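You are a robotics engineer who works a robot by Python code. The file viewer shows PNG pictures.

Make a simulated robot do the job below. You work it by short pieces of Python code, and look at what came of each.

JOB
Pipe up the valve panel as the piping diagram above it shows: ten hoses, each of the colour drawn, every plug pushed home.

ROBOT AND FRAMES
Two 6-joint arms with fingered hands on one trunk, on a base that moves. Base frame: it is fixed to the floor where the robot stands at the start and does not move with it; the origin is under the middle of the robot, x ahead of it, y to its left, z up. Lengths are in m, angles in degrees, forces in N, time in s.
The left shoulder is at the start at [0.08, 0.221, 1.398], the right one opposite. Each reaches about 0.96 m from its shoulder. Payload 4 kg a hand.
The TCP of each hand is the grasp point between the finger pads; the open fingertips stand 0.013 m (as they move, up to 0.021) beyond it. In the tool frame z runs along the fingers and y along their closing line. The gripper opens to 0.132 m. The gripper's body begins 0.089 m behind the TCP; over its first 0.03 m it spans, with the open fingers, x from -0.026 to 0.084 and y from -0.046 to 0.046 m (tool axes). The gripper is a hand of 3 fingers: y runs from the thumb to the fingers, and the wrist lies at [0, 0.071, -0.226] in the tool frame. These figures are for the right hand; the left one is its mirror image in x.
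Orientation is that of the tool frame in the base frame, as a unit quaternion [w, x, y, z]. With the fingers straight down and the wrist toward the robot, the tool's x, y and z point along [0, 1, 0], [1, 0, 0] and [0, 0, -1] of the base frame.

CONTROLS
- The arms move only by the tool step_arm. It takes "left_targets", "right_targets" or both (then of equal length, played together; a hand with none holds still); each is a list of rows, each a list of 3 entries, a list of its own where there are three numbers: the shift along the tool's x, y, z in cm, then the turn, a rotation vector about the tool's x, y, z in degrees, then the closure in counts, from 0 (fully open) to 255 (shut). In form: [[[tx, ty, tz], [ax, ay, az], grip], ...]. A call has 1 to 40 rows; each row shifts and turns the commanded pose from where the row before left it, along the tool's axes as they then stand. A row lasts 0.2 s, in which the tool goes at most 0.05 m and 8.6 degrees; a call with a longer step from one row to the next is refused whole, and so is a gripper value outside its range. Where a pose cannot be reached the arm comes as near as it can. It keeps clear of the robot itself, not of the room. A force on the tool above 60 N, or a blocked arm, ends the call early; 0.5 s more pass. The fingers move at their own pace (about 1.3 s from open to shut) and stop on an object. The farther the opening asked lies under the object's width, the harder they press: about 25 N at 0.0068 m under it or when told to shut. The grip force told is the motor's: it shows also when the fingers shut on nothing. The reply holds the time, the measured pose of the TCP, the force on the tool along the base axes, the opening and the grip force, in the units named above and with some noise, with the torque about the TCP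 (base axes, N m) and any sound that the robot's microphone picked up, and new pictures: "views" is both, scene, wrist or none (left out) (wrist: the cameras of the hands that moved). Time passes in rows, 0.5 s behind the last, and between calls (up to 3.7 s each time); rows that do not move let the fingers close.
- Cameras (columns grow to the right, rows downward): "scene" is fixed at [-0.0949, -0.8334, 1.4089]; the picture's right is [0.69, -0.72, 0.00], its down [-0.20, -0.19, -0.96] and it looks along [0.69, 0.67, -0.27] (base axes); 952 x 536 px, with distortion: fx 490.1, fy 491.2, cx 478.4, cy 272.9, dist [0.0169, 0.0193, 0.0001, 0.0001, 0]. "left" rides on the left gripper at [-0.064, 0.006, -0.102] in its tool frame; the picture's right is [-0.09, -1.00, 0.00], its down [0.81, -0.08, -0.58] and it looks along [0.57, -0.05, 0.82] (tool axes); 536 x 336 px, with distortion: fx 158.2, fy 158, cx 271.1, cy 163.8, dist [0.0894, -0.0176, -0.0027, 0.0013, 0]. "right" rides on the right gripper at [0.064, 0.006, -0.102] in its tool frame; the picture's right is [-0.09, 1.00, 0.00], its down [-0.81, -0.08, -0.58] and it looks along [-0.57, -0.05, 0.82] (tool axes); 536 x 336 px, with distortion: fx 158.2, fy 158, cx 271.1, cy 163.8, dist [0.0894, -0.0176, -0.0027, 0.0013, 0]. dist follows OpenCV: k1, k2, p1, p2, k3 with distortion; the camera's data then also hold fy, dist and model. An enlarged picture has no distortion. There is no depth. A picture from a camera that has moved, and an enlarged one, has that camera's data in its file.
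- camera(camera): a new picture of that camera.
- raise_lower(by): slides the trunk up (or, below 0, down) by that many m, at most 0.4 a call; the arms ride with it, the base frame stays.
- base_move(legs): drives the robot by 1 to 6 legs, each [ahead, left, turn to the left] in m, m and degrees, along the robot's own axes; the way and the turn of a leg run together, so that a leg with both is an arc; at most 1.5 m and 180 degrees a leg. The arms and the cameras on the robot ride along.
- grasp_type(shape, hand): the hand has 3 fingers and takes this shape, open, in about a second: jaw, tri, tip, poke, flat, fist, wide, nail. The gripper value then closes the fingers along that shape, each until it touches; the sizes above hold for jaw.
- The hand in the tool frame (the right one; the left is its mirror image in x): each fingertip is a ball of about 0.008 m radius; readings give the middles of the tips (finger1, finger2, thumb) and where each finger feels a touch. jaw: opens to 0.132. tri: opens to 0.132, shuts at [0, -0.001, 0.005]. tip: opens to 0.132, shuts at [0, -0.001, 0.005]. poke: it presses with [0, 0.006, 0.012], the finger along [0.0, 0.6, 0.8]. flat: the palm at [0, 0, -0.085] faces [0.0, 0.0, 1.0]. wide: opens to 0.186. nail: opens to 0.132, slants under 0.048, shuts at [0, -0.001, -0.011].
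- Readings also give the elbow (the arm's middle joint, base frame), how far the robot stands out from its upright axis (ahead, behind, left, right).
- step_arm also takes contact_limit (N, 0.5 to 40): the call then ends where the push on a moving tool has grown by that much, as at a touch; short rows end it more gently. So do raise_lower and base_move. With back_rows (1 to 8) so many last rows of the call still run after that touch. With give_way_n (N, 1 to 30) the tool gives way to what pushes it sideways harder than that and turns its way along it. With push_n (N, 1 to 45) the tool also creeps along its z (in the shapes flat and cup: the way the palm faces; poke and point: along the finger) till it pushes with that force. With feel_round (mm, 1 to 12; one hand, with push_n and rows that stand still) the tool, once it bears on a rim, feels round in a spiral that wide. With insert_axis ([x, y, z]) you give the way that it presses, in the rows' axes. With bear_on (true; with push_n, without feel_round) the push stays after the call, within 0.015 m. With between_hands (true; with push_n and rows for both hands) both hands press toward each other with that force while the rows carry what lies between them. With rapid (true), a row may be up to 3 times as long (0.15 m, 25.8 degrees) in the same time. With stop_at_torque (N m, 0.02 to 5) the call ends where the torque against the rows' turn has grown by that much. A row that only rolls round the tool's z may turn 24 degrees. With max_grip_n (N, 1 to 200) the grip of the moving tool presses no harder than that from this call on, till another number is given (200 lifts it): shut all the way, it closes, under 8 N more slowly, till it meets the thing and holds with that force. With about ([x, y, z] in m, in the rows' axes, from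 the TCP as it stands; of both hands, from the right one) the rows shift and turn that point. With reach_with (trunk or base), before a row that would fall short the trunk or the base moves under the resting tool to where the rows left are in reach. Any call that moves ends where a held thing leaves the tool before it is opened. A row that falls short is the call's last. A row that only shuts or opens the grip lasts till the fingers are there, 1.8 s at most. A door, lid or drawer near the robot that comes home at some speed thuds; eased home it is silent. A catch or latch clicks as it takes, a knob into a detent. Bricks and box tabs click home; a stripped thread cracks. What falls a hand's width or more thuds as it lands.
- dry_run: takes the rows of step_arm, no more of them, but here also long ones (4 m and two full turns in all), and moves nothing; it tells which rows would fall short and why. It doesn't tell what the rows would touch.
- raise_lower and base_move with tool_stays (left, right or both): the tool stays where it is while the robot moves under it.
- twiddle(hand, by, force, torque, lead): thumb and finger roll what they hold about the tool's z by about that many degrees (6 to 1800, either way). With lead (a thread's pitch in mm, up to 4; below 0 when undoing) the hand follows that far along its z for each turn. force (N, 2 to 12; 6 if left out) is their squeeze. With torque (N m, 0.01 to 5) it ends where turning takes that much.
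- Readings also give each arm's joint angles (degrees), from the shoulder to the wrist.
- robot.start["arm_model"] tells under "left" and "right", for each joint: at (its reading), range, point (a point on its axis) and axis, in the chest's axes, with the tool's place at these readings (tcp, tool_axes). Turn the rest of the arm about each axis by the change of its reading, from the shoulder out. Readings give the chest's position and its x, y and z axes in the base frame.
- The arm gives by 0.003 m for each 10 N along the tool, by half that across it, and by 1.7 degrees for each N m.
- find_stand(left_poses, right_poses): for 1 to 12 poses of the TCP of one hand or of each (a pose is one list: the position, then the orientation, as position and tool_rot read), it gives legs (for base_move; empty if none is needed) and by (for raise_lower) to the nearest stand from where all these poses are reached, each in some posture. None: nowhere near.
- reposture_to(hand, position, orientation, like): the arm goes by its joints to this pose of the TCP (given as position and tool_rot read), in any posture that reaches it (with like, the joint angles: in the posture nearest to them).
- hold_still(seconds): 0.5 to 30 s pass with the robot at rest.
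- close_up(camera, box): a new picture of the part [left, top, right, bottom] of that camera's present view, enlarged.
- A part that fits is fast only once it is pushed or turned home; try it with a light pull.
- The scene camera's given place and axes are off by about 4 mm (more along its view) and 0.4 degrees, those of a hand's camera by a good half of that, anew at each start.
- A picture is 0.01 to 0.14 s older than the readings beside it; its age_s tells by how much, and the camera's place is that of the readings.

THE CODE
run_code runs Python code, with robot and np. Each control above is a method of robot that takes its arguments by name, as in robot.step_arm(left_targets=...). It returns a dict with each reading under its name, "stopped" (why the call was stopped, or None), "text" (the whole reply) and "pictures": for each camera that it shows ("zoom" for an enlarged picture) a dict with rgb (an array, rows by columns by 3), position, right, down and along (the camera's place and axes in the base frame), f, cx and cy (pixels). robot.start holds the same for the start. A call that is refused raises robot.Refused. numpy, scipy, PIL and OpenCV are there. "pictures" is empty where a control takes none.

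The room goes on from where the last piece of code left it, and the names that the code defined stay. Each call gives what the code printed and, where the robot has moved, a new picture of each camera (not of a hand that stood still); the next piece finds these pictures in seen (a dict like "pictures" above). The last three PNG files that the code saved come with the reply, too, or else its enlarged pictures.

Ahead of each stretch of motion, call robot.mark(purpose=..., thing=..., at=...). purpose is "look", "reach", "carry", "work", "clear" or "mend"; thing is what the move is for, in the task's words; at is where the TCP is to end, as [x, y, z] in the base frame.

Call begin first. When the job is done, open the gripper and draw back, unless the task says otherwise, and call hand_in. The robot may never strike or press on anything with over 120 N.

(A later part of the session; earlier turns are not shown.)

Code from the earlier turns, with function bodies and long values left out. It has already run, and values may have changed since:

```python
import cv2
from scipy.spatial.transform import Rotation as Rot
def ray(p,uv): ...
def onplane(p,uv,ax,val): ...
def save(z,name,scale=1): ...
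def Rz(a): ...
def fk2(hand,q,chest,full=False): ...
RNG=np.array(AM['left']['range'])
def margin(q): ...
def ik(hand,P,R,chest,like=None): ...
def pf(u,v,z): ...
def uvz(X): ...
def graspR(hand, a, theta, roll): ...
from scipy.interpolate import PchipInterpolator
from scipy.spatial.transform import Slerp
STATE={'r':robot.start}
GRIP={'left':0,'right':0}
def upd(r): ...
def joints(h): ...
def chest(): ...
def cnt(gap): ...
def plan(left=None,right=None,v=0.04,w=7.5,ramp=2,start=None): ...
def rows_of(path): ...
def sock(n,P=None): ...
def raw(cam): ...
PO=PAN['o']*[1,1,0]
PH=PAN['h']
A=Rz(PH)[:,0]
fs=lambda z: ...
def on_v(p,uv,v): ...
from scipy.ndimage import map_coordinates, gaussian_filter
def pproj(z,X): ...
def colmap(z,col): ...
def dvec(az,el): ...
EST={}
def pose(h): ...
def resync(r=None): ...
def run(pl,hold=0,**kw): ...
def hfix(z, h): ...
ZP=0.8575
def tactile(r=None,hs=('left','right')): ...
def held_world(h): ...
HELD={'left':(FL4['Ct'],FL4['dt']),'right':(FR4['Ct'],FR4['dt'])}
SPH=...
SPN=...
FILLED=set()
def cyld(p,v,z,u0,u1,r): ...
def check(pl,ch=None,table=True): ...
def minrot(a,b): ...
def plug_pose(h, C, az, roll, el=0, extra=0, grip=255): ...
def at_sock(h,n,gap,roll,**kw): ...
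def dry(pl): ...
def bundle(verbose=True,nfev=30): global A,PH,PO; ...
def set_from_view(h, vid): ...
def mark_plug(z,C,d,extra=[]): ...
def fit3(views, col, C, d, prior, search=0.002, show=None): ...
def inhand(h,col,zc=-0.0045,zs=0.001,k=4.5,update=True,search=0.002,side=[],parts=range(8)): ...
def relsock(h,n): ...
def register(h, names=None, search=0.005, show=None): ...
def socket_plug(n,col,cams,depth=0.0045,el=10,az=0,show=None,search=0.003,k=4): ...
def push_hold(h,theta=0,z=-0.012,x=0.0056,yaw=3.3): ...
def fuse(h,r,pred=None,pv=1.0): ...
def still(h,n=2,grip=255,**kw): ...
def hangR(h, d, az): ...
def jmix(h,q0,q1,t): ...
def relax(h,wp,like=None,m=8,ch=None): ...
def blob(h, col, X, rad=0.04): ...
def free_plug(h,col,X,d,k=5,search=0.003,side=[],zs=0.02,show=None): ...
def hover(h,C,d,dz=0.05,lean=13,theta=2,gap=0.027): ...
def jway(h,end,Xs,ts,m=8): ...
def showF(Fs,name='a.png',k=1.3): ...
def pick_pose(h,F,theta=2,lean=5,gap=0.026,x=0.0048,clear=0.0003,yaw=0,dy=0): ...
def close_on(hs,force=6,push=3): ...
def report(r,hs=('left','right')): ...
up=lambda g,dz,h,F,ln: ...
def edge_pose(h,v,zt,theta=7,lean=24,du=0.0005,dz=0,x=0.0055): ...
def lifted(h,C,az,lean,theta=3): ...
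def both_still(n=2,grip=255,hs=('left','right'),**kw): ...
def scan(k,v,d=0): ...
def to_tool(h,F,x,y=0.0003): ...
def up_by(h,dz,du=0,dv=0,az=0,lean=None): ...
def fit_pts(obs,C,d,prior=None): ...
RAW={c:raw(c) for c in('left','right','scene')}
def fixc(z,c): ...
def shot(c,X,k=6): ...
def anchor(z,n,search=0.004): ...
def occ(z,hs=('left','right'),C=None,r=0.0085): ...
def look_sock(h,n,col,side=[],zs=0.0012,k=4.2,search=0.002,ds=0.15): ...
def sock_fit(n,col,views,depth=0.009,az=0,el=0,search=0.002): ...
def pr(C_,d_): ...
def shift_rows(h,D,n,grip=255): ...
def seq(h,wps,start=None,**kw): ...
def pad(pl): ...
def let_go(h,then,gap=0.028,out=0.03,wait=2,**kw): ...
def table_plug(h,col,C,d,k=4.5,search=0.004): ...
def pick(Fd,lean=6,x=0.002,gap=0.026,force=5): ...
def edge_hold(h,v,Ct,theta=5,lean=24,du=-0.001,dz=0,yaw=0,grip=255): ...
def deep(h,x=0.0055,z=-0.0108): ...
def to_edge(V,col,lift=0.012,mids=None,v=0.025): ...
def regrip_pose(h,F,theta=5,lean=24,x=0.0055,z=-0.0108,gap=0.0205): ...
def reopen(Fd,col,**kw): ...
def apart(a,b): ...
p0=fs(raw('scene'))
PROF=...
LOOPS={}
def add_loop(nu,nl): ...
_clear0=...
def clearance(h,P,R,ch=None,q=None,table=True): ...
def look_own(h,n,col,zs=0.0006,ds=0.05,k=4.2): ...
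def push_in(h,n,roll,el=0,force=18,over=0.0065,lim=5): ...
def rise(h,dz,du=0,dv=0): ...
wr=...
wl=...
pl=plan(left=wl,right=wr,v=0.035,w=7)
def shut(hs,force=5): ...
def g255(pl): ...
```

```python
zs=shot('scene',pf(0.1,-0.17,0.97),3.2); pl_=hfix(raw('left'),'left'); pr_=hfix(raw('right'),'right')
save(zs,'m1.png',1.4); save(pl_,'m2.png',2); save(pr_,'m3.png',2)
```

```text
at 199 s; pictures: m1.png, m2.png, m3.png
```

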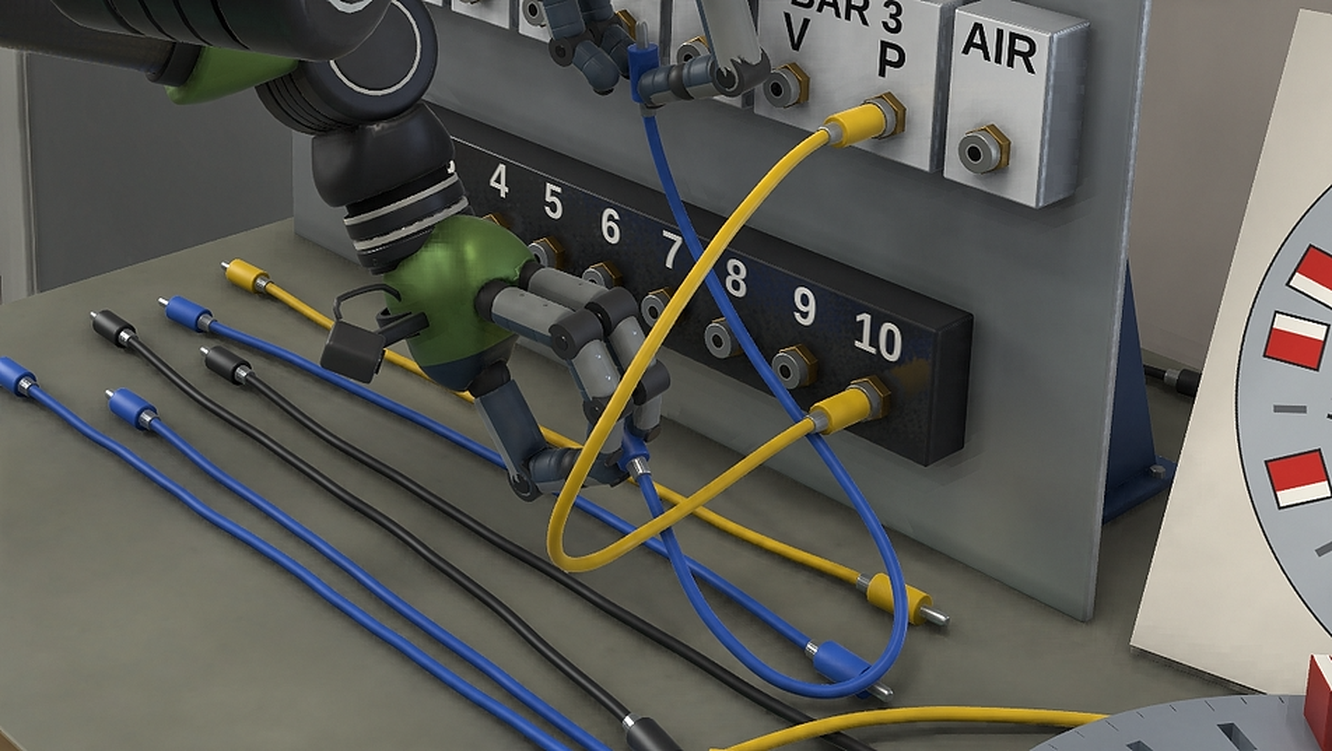

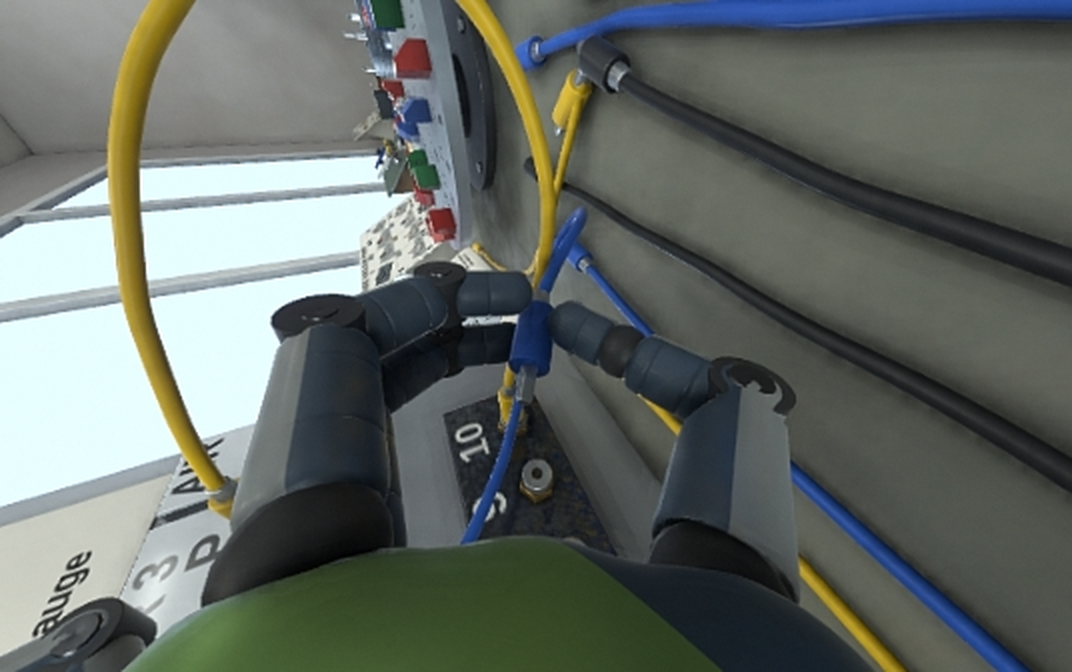

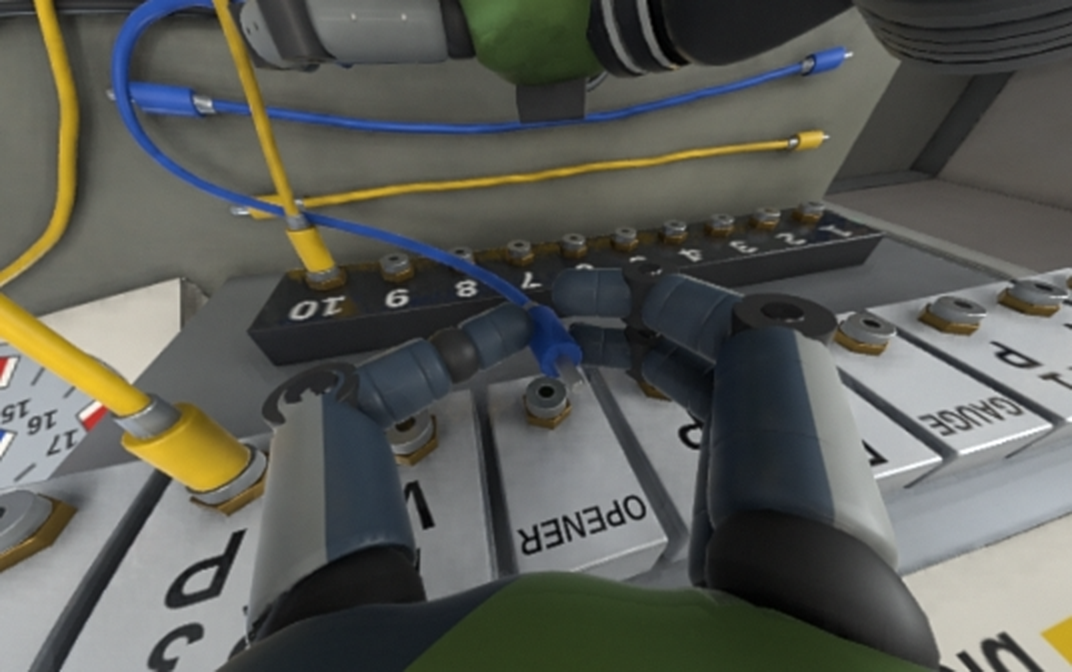

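```python
for h in('left','right'): HELD[h]=push_hold(h,theta=2,z=-0.0105,x=0.006,yaw=0)
def lay(h,u,v,dz=0,lean=8,az=None,theta=2):
    sx=1 if h=='left' else -1; d=dvec(PH+np.radians(sx*90 if az is None else az),0)
    e=pick_pose(h,dict(C=pf(u,v,ZP),d=d),theta=theta,lean=lean,gap=0.012,x=abs(HELD[h][0][0]),clear=0.001); return (e[0]+[0,0,dz],e[1],255)
wr=[relax('right',plug_pose('right',pf(0.13,-0.085,1.06),-8,28),m=7),relax('right',plug_pose('right',pf(0.26,-0.19,1.0),-55,36),m=8),lay('right',0.33,-0.295,0.04,lean=13),lay('right',0.335,-0.302,lean=8)]
wl=[plug_pose('left',pf(0.19,0.0,0.96),25,55),plug_pose('left',pf(0.28,0.13,0.96),62,35),lay('left',0.33,0.175,0.04,lean=13),lay('left',0.335,0.180,lean=8)]
pl=plan(left=wl,right=wr,v=0.03,w=7); check(pl)
if dry(pl):
    robot.mark(purpose='mend',thing='blue hose',at=wr[-1][0].round(3).tolist())
    r=run(pl); tactile()
    save(shot('left',held_world('left')[0],3),'m1.png',1.3); save(shot('right',held_world('right')[0],3),'m2.png',1.3)
```

```text
left rows 23 min margin 8 at 21 jump 7 end q [   4.  -20.    0.   94.   -4. -105.   -3.] clear [(3.0, 'table', 'ttip', 23), (23.5, 'loopB3P', 'rk', 0), (69.6, 'p10', 'ftip', 0), (96.6, 'pB3P', 'fk', 0)]
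right rows 23 min margin 5 at 4 jump 7 end q [  -1.  -20.    0.   94.   -1. -106.    2.] clear [(3.0, 'table', 'ttip', 23), (19.7, 'sOPEN', 'ftip', 0), (21.6, 'sB3V', 'tk', 0), (22.2, 'sB2P', 'fdj', 0)]
hands apart 0.044
t 206.1 stopped stopped in row 10 (right hand): the held thing left the tool; the commanded pose is now the measured one chest z 1.5847 ['stopped in row 10 (right hand): the held thing left the tool; the commanded pose is now the measured one']
  left uvz [0.2061 0.0147 0.9536] F [1.1, 0.7, -1.4] M [0.04, -0.02, 0.0] gap 0.0081 gf 5.0 q [-6, -21, 0, 105, 9, -76, -54]
  right uvz [ 0.1547 -0.0868  1.0445] F [0.3, -0.1, 0.2] M [0.0, 0.01, 0.02] gap 0.0 gf 3.6 q [-26, -2, 0, 110, -11, -109, -51]
  err left [ 109.9 -172.3  102.4] mm 72.61 deg
  err right [200.5 189.1 193.3] mm 79.08 deg
  left gf 5.0 gap 0.0081 touch [None, [0.0086, 0.0066, -0.0113], [0.0029, -0.0057, -0.0107]]
  right gf 3.6 gap 0.0 touch None
at 208 s; pictures: scene, right, left, m1.png, m2.png
```

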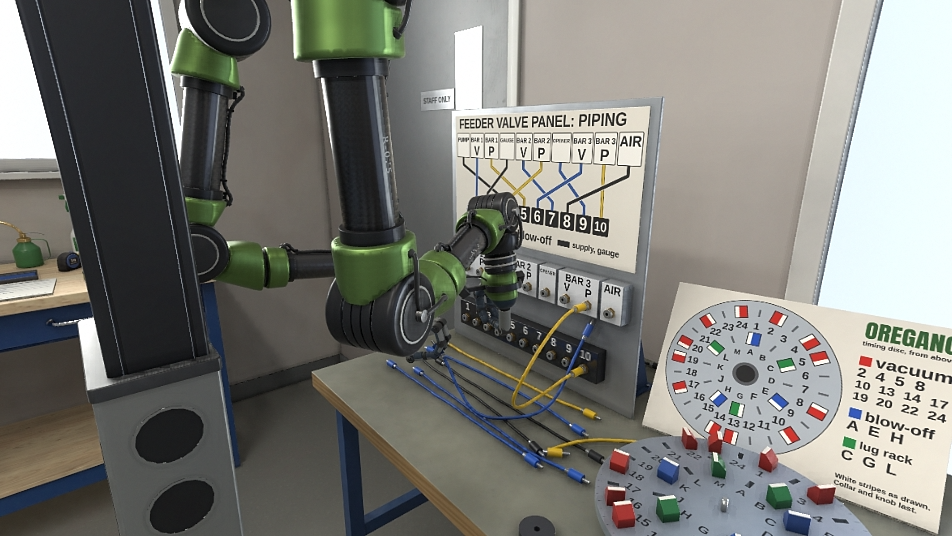

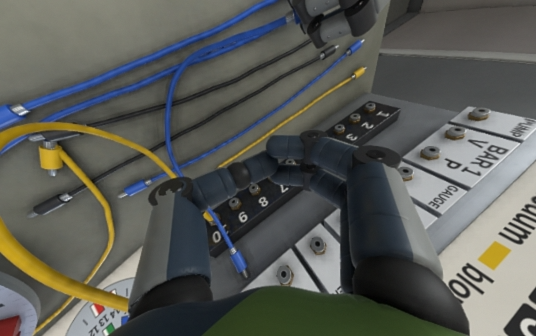

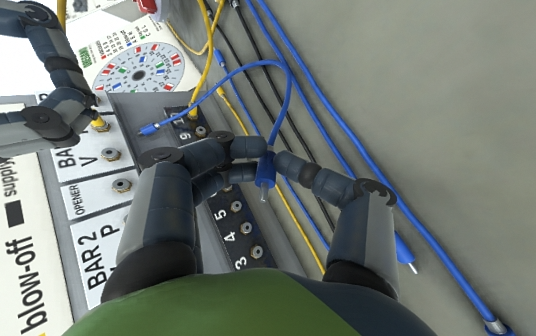

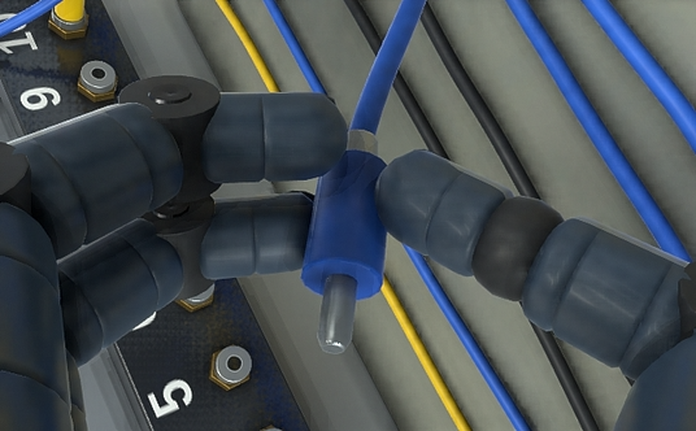

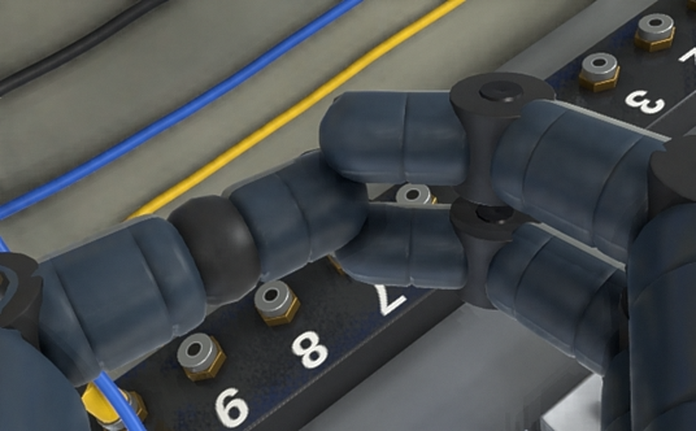

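```python
resync()
wl=[plug_pose('left',pf(0.27,0.13,0.95),62,35),lay('left',0.305,0.23,0.04,lean=14,az=75),lay('left',0.31,0.245,0.002,lean=8,az=75)]
P,R=pose('right'); wr=[relax('right',(pf(0.19,-0.12,1.05),graspR('right',dvec(PH-np.radians(35),0),5,40),cnt(0.01)),m=8),relax('right',(pf(0.24,-0.17,1.03),graspR('right',dvec(PH-np.radians(60),0),5,38),cnt(0.02)),m=8),relax('right',(pf(0.27,-0.19,1.01),graspR('right',dvec(PH-np.radians(75),0),5,36),cnt(0.027)),m=8)]
pl=plan(left=wl,right=wr,v=0.022,w=6); check(pl)
if dry(pl):
    robot.mark(purpose='mend',thing='blue hose',at=wl[-1][0].round(3).tolist())
    r=run(pl); tactile()
    save(shot('scene',pf(0.15,-0.1,0.9),2.4),'m1.png',1.4)
```

```text
left rows 16 min margin 12 at 13 jump 5 end q [  16.  -15.    0.   90.  -18. -102.  -30.] clear [(5.0, 'table', 'ttip', 16), (182.8, 'sB2V', 'fk', 0), (183.4, 'loopB3P', 'rdj', 0), (184.8, 's5', 'fdj', 0)]
right rows 16 min margin 7 at 0 jump 8 end q [ -30.  -28.    0.  124.   -3. -101.   18.] clear [(50.5, 'loopB3P', 'tk', 0), (128.8, 'sOPEN', 'fdj', 0), (130.5, 'sB2P', 'fk', 0), (132.5, 'pB3P', 'tk', 0)]
hands apart 0.066
t 212.4 stopped None chest z 1.5832 []
  left uvz [0.3106 0.2394 0.8534] F [-0.2, 0.2, 1.9] M [-0.03, -0.01, 0.01] gap 0.0057 gf 4.9 q [17, -16, 0, 91, -18, -101, -30]
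  right uvz [ 0.27   -0.1893  1.0097] F [0.4, -0.5, 0.0] M [0.03, 0.03, 0.02] gap 0.0253 gf 0.1 q [-31, -29, 0, 124, -3, -100, 18]
  err left [-0.2  0.3  0.2] mm 0.09 deg
  err right [ 0.   0.7 -0.3] mm 0.29 deg
  left gf 4.9 gap 0.0057 touch [[-0.0066, 0.0045, -0.0058], [0.0063, 0.0062, -0.0048], [0.0032, -0.0062, -0.0105]]
  right gf 0.1 gap 0.0253 touch None
at 212 s; pictures: scene, right, left, m1.png
```

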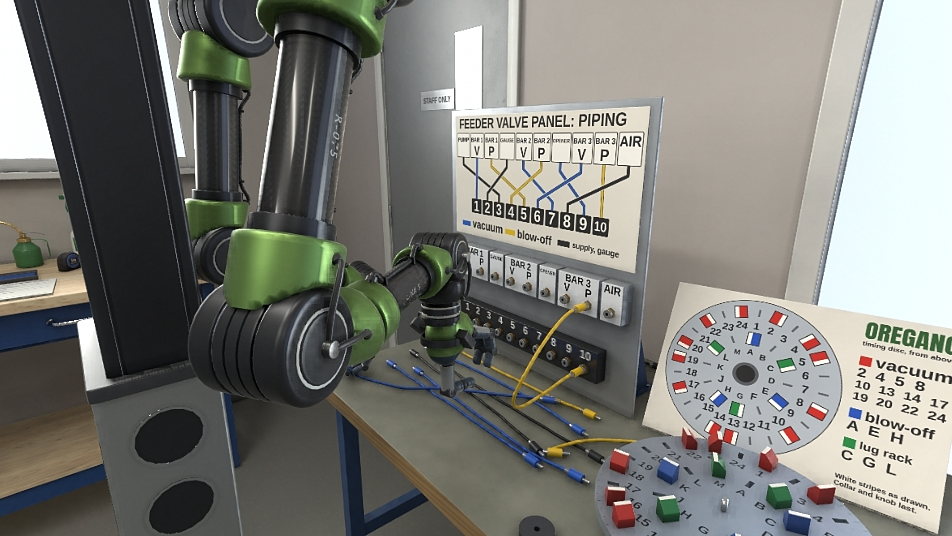

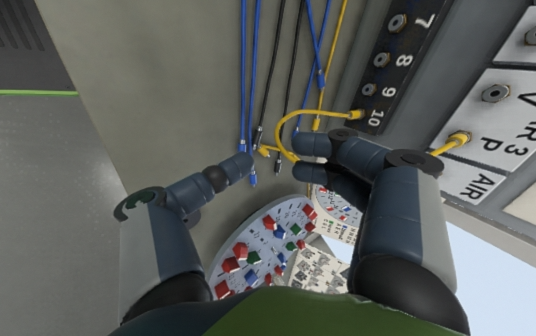

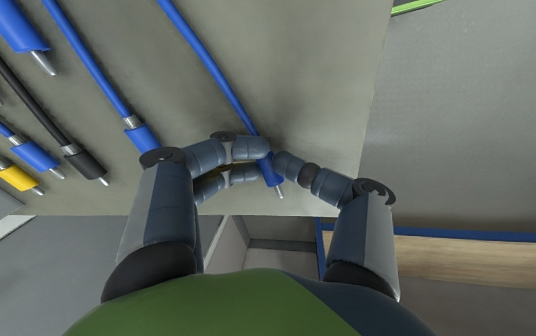

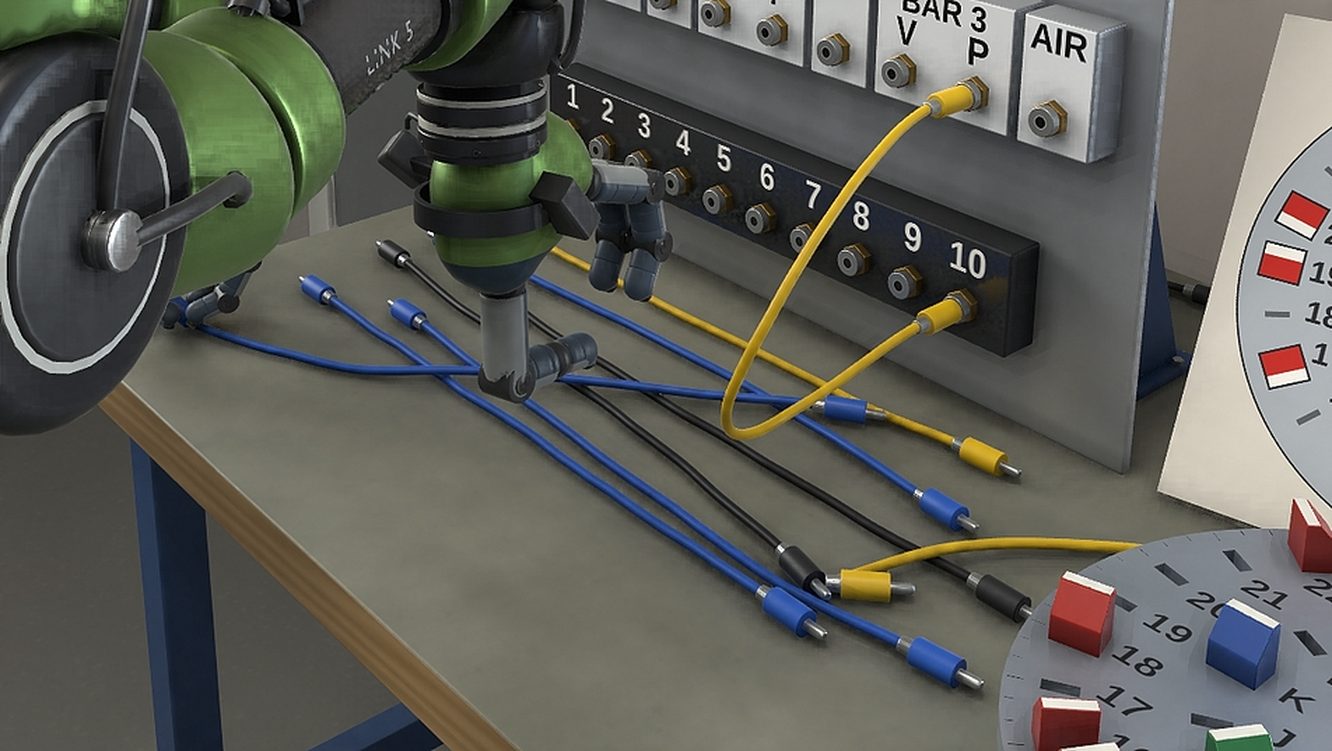

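```python
P,R=pose('left'); g=cnt(0.028)
pl={'left':[(P,R,255),(P,R,g),(P+[0,0,0.002],Rz(np.radians(8))@R,g)]}
robot.mark(purpose='mend',thing='blue hose, left plug',at=P.round(3).tolist())
r=run(pl); z=shot('left',P+R@[0.006,0,-0.005],4.2); save(z,'m1.png',1.5); print(RNG)
```

```text
t 214.2 stopped None chest z 1.5831 []
  left uvz [0.3109 0.2391 0.8552] F [0.0, 0.4, 0.0] M [0.01, -0.02, 0.02] gap 0.0286 gf 0.0 q [17, -16, 0, 91, -14, -104, -23]
  err left [-0.4 -0.3 -0.1] mm 0.18 deg
[[-107.  107.]
 [ -66.  124.]
 [   0.    0.]
 [   2.  147.]
 [-164.  164.]
 [-115.  115.]
 [-172.  172.]]
at 214 s; pictures: scene, left, m1.png
```

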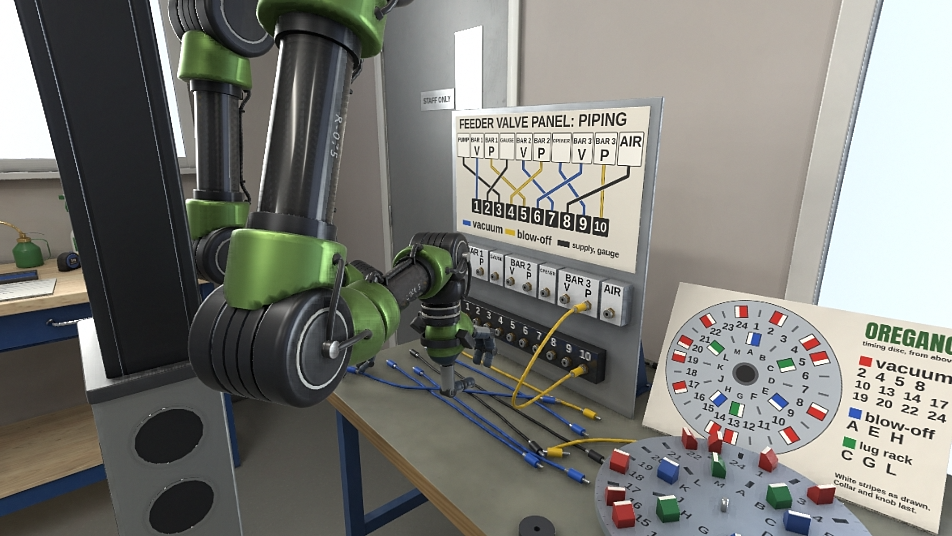

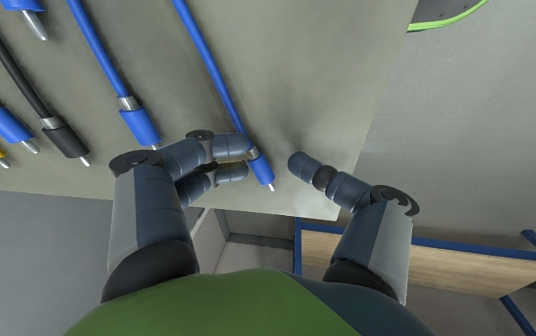

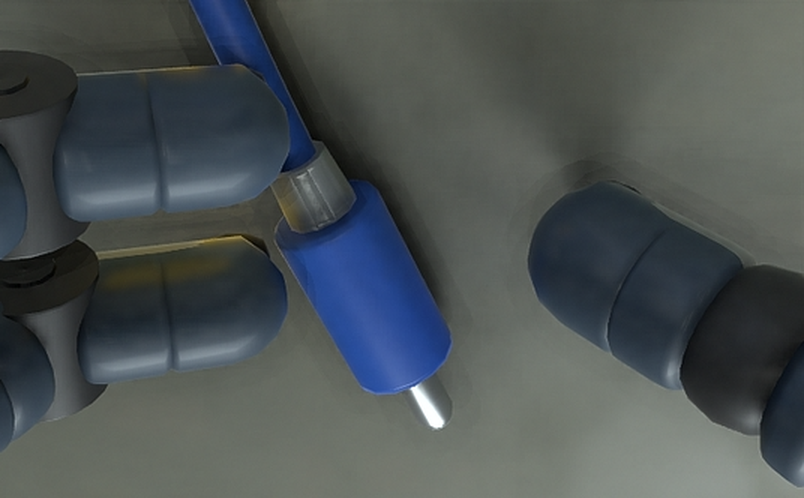

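```python
def coarse(z,col,C,d,rad=0.035,thr=0.55):
    g=np.arange(-rad,rad,0.0005); X,Y=np.meshgrid(g,g); W=np.c_[C[0]+X.ravel(),C[1]+Y.ravel(),np.full(X.size,ZP)]; uv=pproj(z,W)
    m=(map_coordinates(colmap(z,col),[uv[:,1],uv[:,0]],order=1,cval=0).reshape(X.shape)>thr).astype(np.uint8)
    m=cv2.morphologyEx(m,cv2.MORPH_CLOSE,np.ones((5,5),np.uint8)); m=cv2.morphologyEx(m,cv2.MORPH_OPEN,cv2.getStructuringElement(cv2.MORPH_ELLIPSE,(21,21)))
    n,lab,st,cen=cv2.connectedComponentsWithStats(m)
    if n<2: print('no plug'); return C,d
    i=1+np.argmin(np.linalg.norm(cen[1:]-len(g)/2,axis=1)); pts=np.c_[X[lab==i],Y[lab==i]]; c=pts.mean(0); w,v=np.linalg.eigh(np.cov(pts.T)); a=np.r_[v[:,1],0]
    return np.r_[C[:2]+c,ZP],a*np.sign(a@d)
def find_plug(h,col,C,d,k=4.0,rad=0.035):
    z=shot(h,C,k); C1,d1=coarse(z,col,C,d,rad); return table_plug(h,col,C1,d1,search=0.003)
P,R=pose('left'); Fl=find_plug('left','B',P+R@[0.01,0,-0.004],dvec(PH+np.radians(105),0)); showF([Fl],'m1.png')
p0=fs(raw('scene'))
zs=shot('scene',pf(0.15,-0.1,0.9),2.4)
for uv in[(845,408),(700,392),(600,381),(400,369),(300,357),(220,335)]: print(uvz(onplane(zs,np.array(uv)/1.4,2,0.858)))
```

```text
left table plug [0.3044 0.253  0.8574] az 110.8 moved [ 0.5 -3.2 -0.1] tool [14.6  5.  -0.9] [80] rms 0.49
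[ 0.0378 -0.1468  0.858 ]
[ 0.0961 -0.0724  0.858 ]
[ 0.1375 -0.0195  0.858 ]
[0.2312 0.0788 0.858 ]
[0.2748 0.1364 0.858 ]
[0.3023 0.2002 0.858 ]
at 214 s; pictures: m1.png
```

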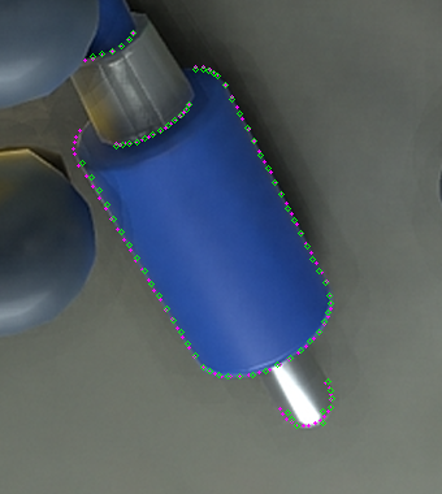

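```python
e=pick_pose('left',Fl,theta=2,lean=7,gap=0.026,x=0.002); P,R=pose('left')
pl=plan(left=[((P+e[0])/2*[1,1,0]+[0,0,P[2]],Slerp([0,1],Rot.from_matrix([R,e[1]]))(0.6).as_matrix(),e[2]),e],v=0.012,ramp=1); check(pl)
HELD['left']=(np.array([0.002,0,-0.0065]),np.array([np.cos(0.03),0,0.03]))
def ring_pose(X,az,lean,gap,el=0,z=-0.035):
    R=graspR('right',dvec(PH+np.radians(az),np.radians(el)),0,lean); return (np.array(X)-R@[0,0,z],R,cnt(gap))
up=plug_pose('left',pf(0.345,0.26,1.0),118,36,el=22)
over=ring_pose(pf(0.255,0.06,0.985),-60,36,0.055,el=-10); at=ring_pose(pf(0.23,0.075,0.905),-58,20,0.055,el=-10)
GRIP['left']=255
pl2=plan(left=[(e[0]+[0,0,0.04],e[1],255),up],right=[ring_pose(pf(0.27,-0.06,1.02),-68,38,0.04),over],v=0.03,start={'left':e[:2],'right':pose('right')}); GRIP['left']=e[2]; check(pl2)
q=ik('right',at[0],at[1],chest(),joints('right')); print(q.round(0),margin(q),clearance('right',at[0],at[1],q=q)[:3],apart(up,at))
```

```text
left rows 5 min margin 7 at 3 jump 6 end q [  23.  -11.    0.   87.   -3. -108.   -1.] clear [(3.2, 'table', 'ttip', 5), (217.8, 'sPUMP', 'wrist', 5), (223.6, 'sB1V', 'wrist', 5), (231.3, 'upblock', 'wrist', 5)]
hands apart 0.295
left rows 12 min margin 0 at 6 jump 22 end q [  -1.  -35.    0.  122.  -19. -102.   29.] clear [(3.2, 'table', 'ttip', 0), (217.8, 'sPUMP', 'wrist', 0), (223.6, 'sB1V', 'wrist', 0), (231.3, 'upblock', 'wrist', 0)]
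right rows 12 min margin 14 at 0 jump 4 end q [-51.  -0.   0.  92.  11. -91.  21.] clear [(86.6, 'loopB3P', 'fdj', 1), (88.8, 'table', 'tk', 12), (188.2, 'pB3P', 'fk', 2), (192.3, 'disc', 'tk', 0)]
hands apart 0.034
[-47.  16.   0.  58.  14. -92.  12.] 23.318505235716557 [(20.8, 'table', 'ttip'), (159.8, 's3', 'fk'), (160.5, 's4', 'fk')] (69, 'cam', 'cam')
at 214 s; pictures: none, as the robot has not moved
```

```python
robot.mark(purpose='mend',thing='blue hose, left plug',at=e[0].round(3).tolist())
run(pl); r=close_on(['left'],6,3)
if 0.007<r['left_finger_gap']<0.013 and all(t is not None for t in r['left_touch']):
    w1=plug_pose('left',Fl['C']+pf(0.008,0.002,0.04)-pf(0,0,0),113,19,el=4)
    pl2=plan(left=[w1,up],right=[ring_pose(pf(0.27,-0.12,1.03),-70,38,0.04),over],v=0.03); check(pl2)
    if dry(pl2):
        robot.mark(purpose='mend',thing='blue hose, lifted for the right hand',at=over[0].round(3).tolist())
        r=run(pl2); tactile(hs=['left']); pr_=hfix(raw('right'),'right'); pl_=hfix(raw('left'),'left'); save(pr_,'m1.png',2); zs=shot('scene',pf(0.18,0.0,0.92),2.4); save(zs,'m2.png',1.3)
```

```text
t 215.5 stopped None chest z 1.5832 []
  left uvz [0.3035 0.2511 0.8518] F [-1.6, -0.9, 2.3] M [-0.03, 0.05, 0.01] gap 0.0266 gf 0.0 q [23, -12, 0, 87, -3, -108, -2]
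  err left [-0.8 -0.5  0.7] mm 0.36 deg
t 217.3 stopped None chest z 1.5832 ['left_mean force: [-0.42, -0.21, 2.93]', 'right_mean force: [-0.59, -0.65, -0.08]']
  left uvz [0.3034 0.2516 0.8511] F [-0.5, -1.2, 3.8] M [0.0, 0.01, 0.03] gap 0.0093 gf 5.2 q [23, -12, 0, 87, -3, -108, -2]
  left gf 5.2 gap 0.0093 touch [[-0.011, 0.0073, -0.0095], [0.0117, 0.0062, -0.0086], [0.0008, -0.0047, -0.0104]]
left rows 12 min margin 7 at 0 jump 5 end q [  -1.  -35.    0.  122.  -19. -102.   29.] clear [(3.3, 'table', 'ttip', 0), (218.1, 'sPUMP', 'wrist', 0), (224.1, 'sB1V', 'wrist', 0), (231.5, 'upblock', 'wrist', 0)]
right rows 12 min margin 14 at 0 jump 4 end q [-51.  -0.   0.  92.  11. -91.  21.] clear [(84.3, 'loopB3P', 'fdj', 2), (88.8, 'table', 'tk', 12), (182.6, 'pB3P', 'fk', 3), (191.9, 'sB2V', 'fk', 9)]
hands apart 0.034
t 220.8 stopped None chest z 1.5831 []
  left uvz [0.342  0.2622 0.9935] F [-0.2, -0.2, -0.2] M [-0.01, -0.02, 0.01] gap 0.007 gf 6.2 q [-2, -35, 0, 122, -18, -102, 30]
  right uvz [0.2384 0.0748 0.9561] F [0.2, -0.7, -0.4] M [-0.01, 0.0, 0.04] gap 0.0542 gf 0.0 q [-52, -1, 0, 92, 11, -91, 22]
  err left [-0.3  0.1 -0.9] mm 0.40 deg
  err right [ 1.3  0.2 -1. ] mm 0.20 deg
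  left gf 6.2 gap 0.007 touch [[-0.0094, 0.0062, -0.0049], [0.01, 0.0056, -0.0067], [0.0003, -0.006, -0.0089]]
at 221 s; pictures: scene, right, left, m1.png, m2.png
```

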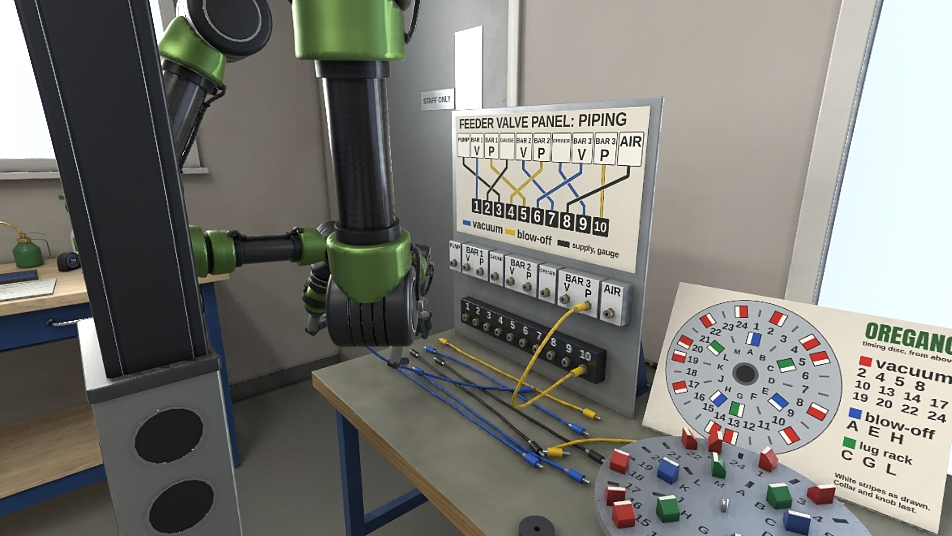

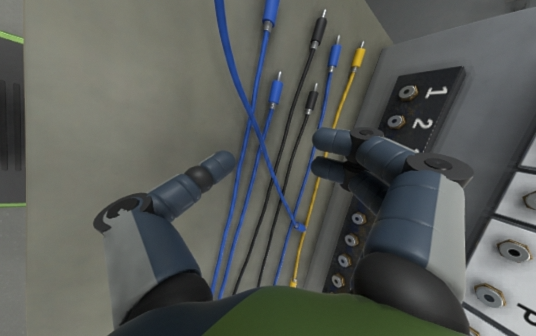

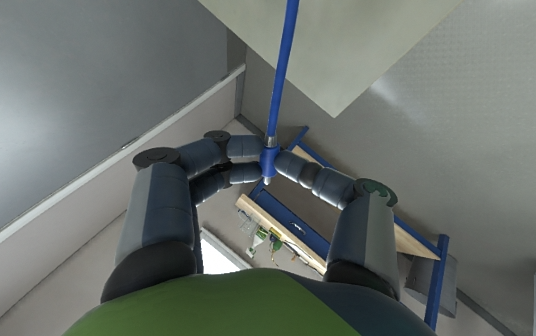

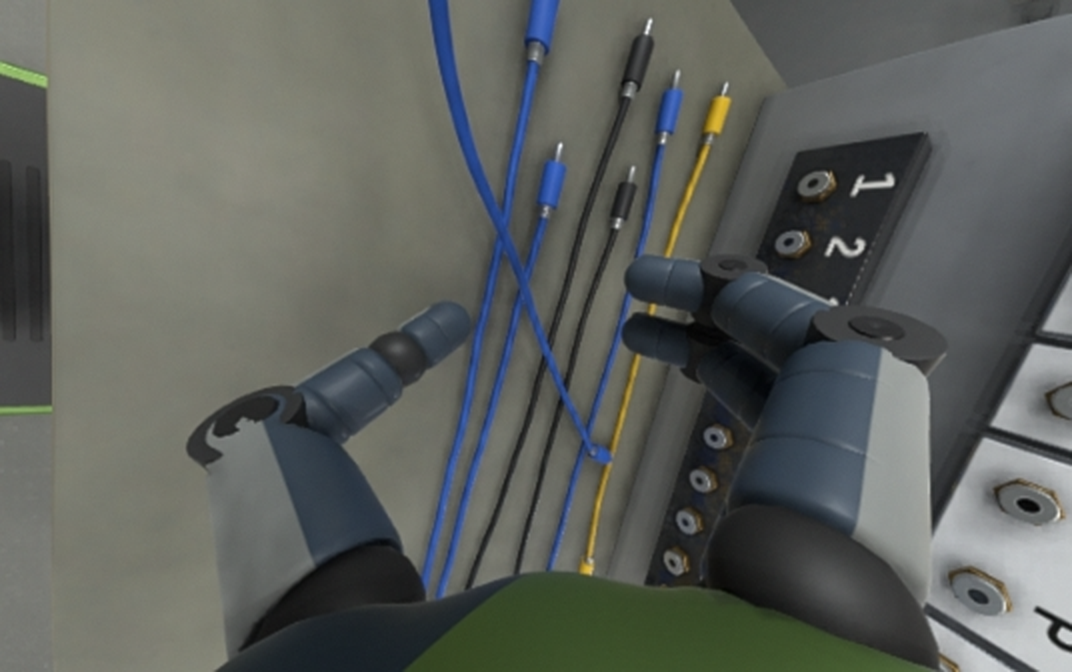

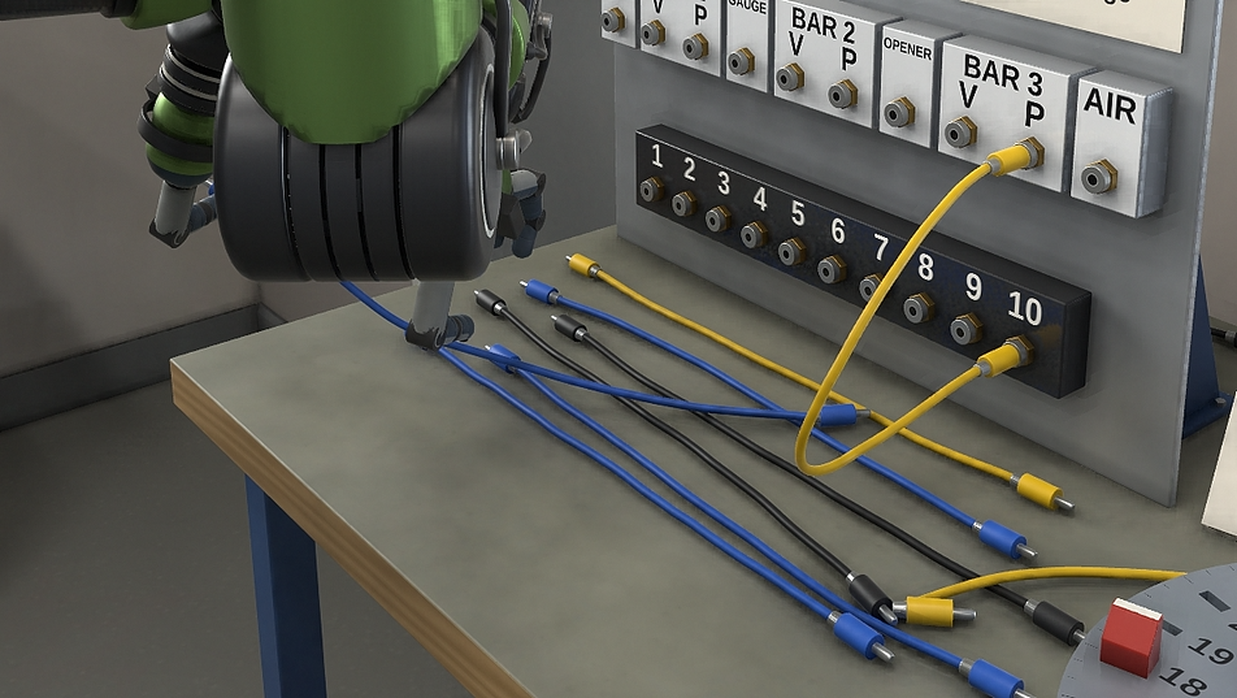

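```python
def curve3(za,pa,zb,pb):
    pb=np.array(pb,float); t=np.linspace(0,len(pb)-1,300); pb=PchipInterpolator(np.arange(len(pb)),pb)(t); RB=[ray(zb,p) for p in pb]; out=[]
    for p in pa:
        o,v=ray(za,np.array(p,float)); best=None
        for o2,v2 in RB:
            s=np.linalg.lstsq(np.c_[v,-v2],o2-o,rcond=None)[0]; e=np.linalg.norm(o+v*s[0]-o2-v2*s[1])
            if best is None or e<best[0]: best=(e,o+v*s[0])
        out.append(best[1]); print(uvz(best[1]),round(best[0]*1000,1))
    return np.array(out)
H=curve3(zs,np.array([(345,283),(400,323),(470,351),(540,369),(620,393),(700,407)])/1.3,pr_,np.array([(438,0),(445,65),(463,145),(500,222),(530,305),(562,385),(592,448)])/2)
print(STATE['r']['left_fingertips'])
```

```text
[0.3072 0.1528 0.9532] 20.9
[0.2726 0.1394 0.9165] 0.1
[0.234  0.1077 0.8941] 0.3
[0.1985 0.07   0.8829] 0.2
[0.1567 0.0292 0.8661] 0.1
[ 0.1168 -0.0139  0.8591] 0.0
[[-0.0123, 0.0116, -0.0109], [0.0126, 0.0123, -0.0105], [0.0009, -0.0123, -0.0119]]
at 221 s; pictures: none, as the robot has not moved
```

```python
at=ring_pose(pf(0.243,0.115,0.899),-46,20,0.055,el=-14,z=-0.032)
pl=plan(right=[at],v=0.02,ramp=1); pl['right'].append((at[0],at[1],255)); check(pl)
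g0=GRIP['right']; GRIP['right']=255
wr=[ring_pose(pf(0.275,0.02,0.925),-60,24,0,el=-5,z=-0.022),ring_pose(pf(0.312,-0.10,0.935),-80,26,0,z=-0.022),ring_pose(pf(0.325,-0.18,0.915),-90,19,0,z=-0.022),lay('right',0.327,-0.195,0.003,lean=10)]
wl=[plug_pose('left',pf(0.34,0.24,0.97),110,30,el=16),plug_pose('left',pf(0.335,0.22,0.94),98,24,el=8),plug_pose('left',pf(0.33,0.21,0.905),91,17,el=3),lay('left',0.33,0.205,0.0005,lean=9)]
pl2=plan(left=wl,right=wr,v=0.025,start={'left':pose('left'),'right':at[:2]}); GRIP['right']=g0; check(pl2)
if dry(pl):
    robot.mark(purpose='mend',thing='blue hose, far end',at=at[0].round(3).tolist())
    r=run(pl,max_grip_n=8); save(shot('right',pose('right')[0]+pose('right')[1]@[0,0,-0.02],2),'m1.png',1.3)
    if dry(pl2):
        robot.mark(purpose='carry',thing='blue hose, far end',at=wr[-1][0].round(3).tolist())
        r=run(pl2); tactile()
```

```text
right rows 8 min margin 22 at 2 jump 9 end q [-50.  22.   0.  48.  15. -89.   0.] clear [(18.0, 'table', 'ttip', 7), (166.6, 'sGAUGE', 'wrist', 7), (171.5, 'sB2V', 'wrist', 7), (173.5, 'sB1P', 'wrist', 7)]
hands apart 0.028
left rows 18 min margin 11 at 16 jump 7 end q [  11.  -19.    0.   93.   -8. -104.  -10.] clear [(3.5, 'table', 'ttip', 18), (251.9, 'sB1V', 'wrist', 18), (255.7, 'sB1P', 'wrist', 18), (255.9, 'sPUMP', 'wrist', 18)]
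right rows 18 min margin 12 at 17 jump 44 end q [ -26.  -16.    0.   92.   12. -103.   27.] clear [(5.9, 'table', 'ttip', 18), (62.6, 'loopB3P', 'fk', 15), (166.6, 'sGAUGE', 'wrist', 0), (171.5, 'sB2V', 'wrist', 0)]
hands apart 0.036
t 225.2 stopped None chest z 1.5839 []
  right uvz [0.2411 0.1273 0.8705] F [0.4, 0.0, 0.0] M [-0.03, 0.03, -0.02] gap 0.0001 gf 8.1 q [-50, 21, 0, 50, 15, -90, 1]
  err right [-0.9 -0.4  0.7] mm 0.29 deg
t 230.1 stopped None chest z 1.5842 []
  left uvz [0.3289 0.2029 0.8523] F [0.9, -0.3, 2.9] M [0.01, -0.01, -0.02] gap 0.0083 gf 5.3 q [11, -20, 0, 94, -8, -104, -10]
  right uvz [ 0.3269 -0.1903  0.8547] F [-1.2, 0.1, -0.2] M [0.0, -0.01, 0.0] gap 0.0001 gf 8.1 q [-26, -17, 0, 92, 12, -103, 27]
  err left [-0.2 -0.3  0.4] mm 0.34 deg
  err right [-1.4 -1.   0.1] mm 0.11 deg
  left gf 5.3 gap 0.0083 touch [[-0.0092, 0.0066, -0.0071], [0.0123, 0.0069, -0.0065], [-0.0005, -0.0051, -0.0103]]
  right gf 8.1 gap 0.0001 touch None
at 230 s; pictures: scene, right, left, m1.png
```

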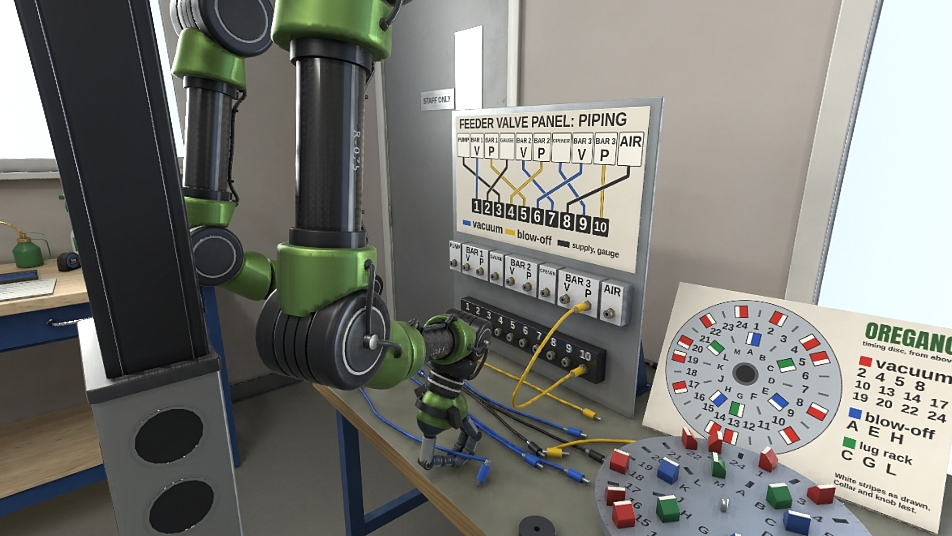

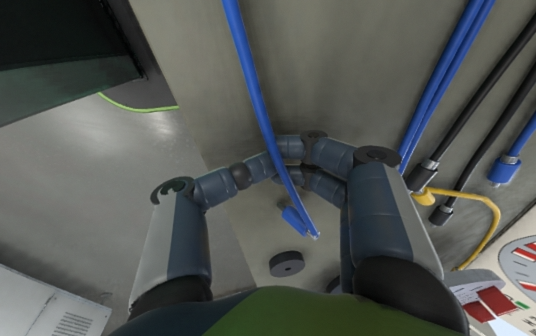

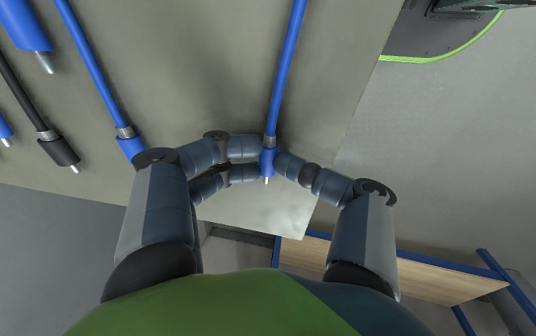

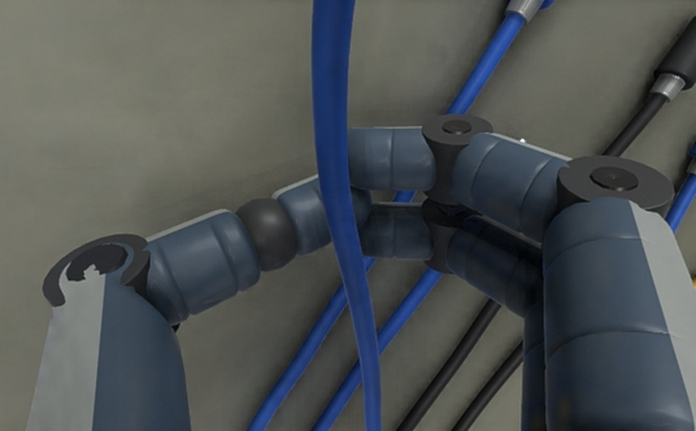

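```python
zr=shot('right',pf(0.31,-0.25,0.86),4); zs=shot('scene',pf(0.31,-0.23,0.87),6); save(zr,'m1.png',1.5); save(zs,'m2.png'); save(shot('scene',pf(0.16,-0.29,0.86),6),'m3.png')
```

```text
at 230 s; pictures: m1.png, m2.png, m3.png
```

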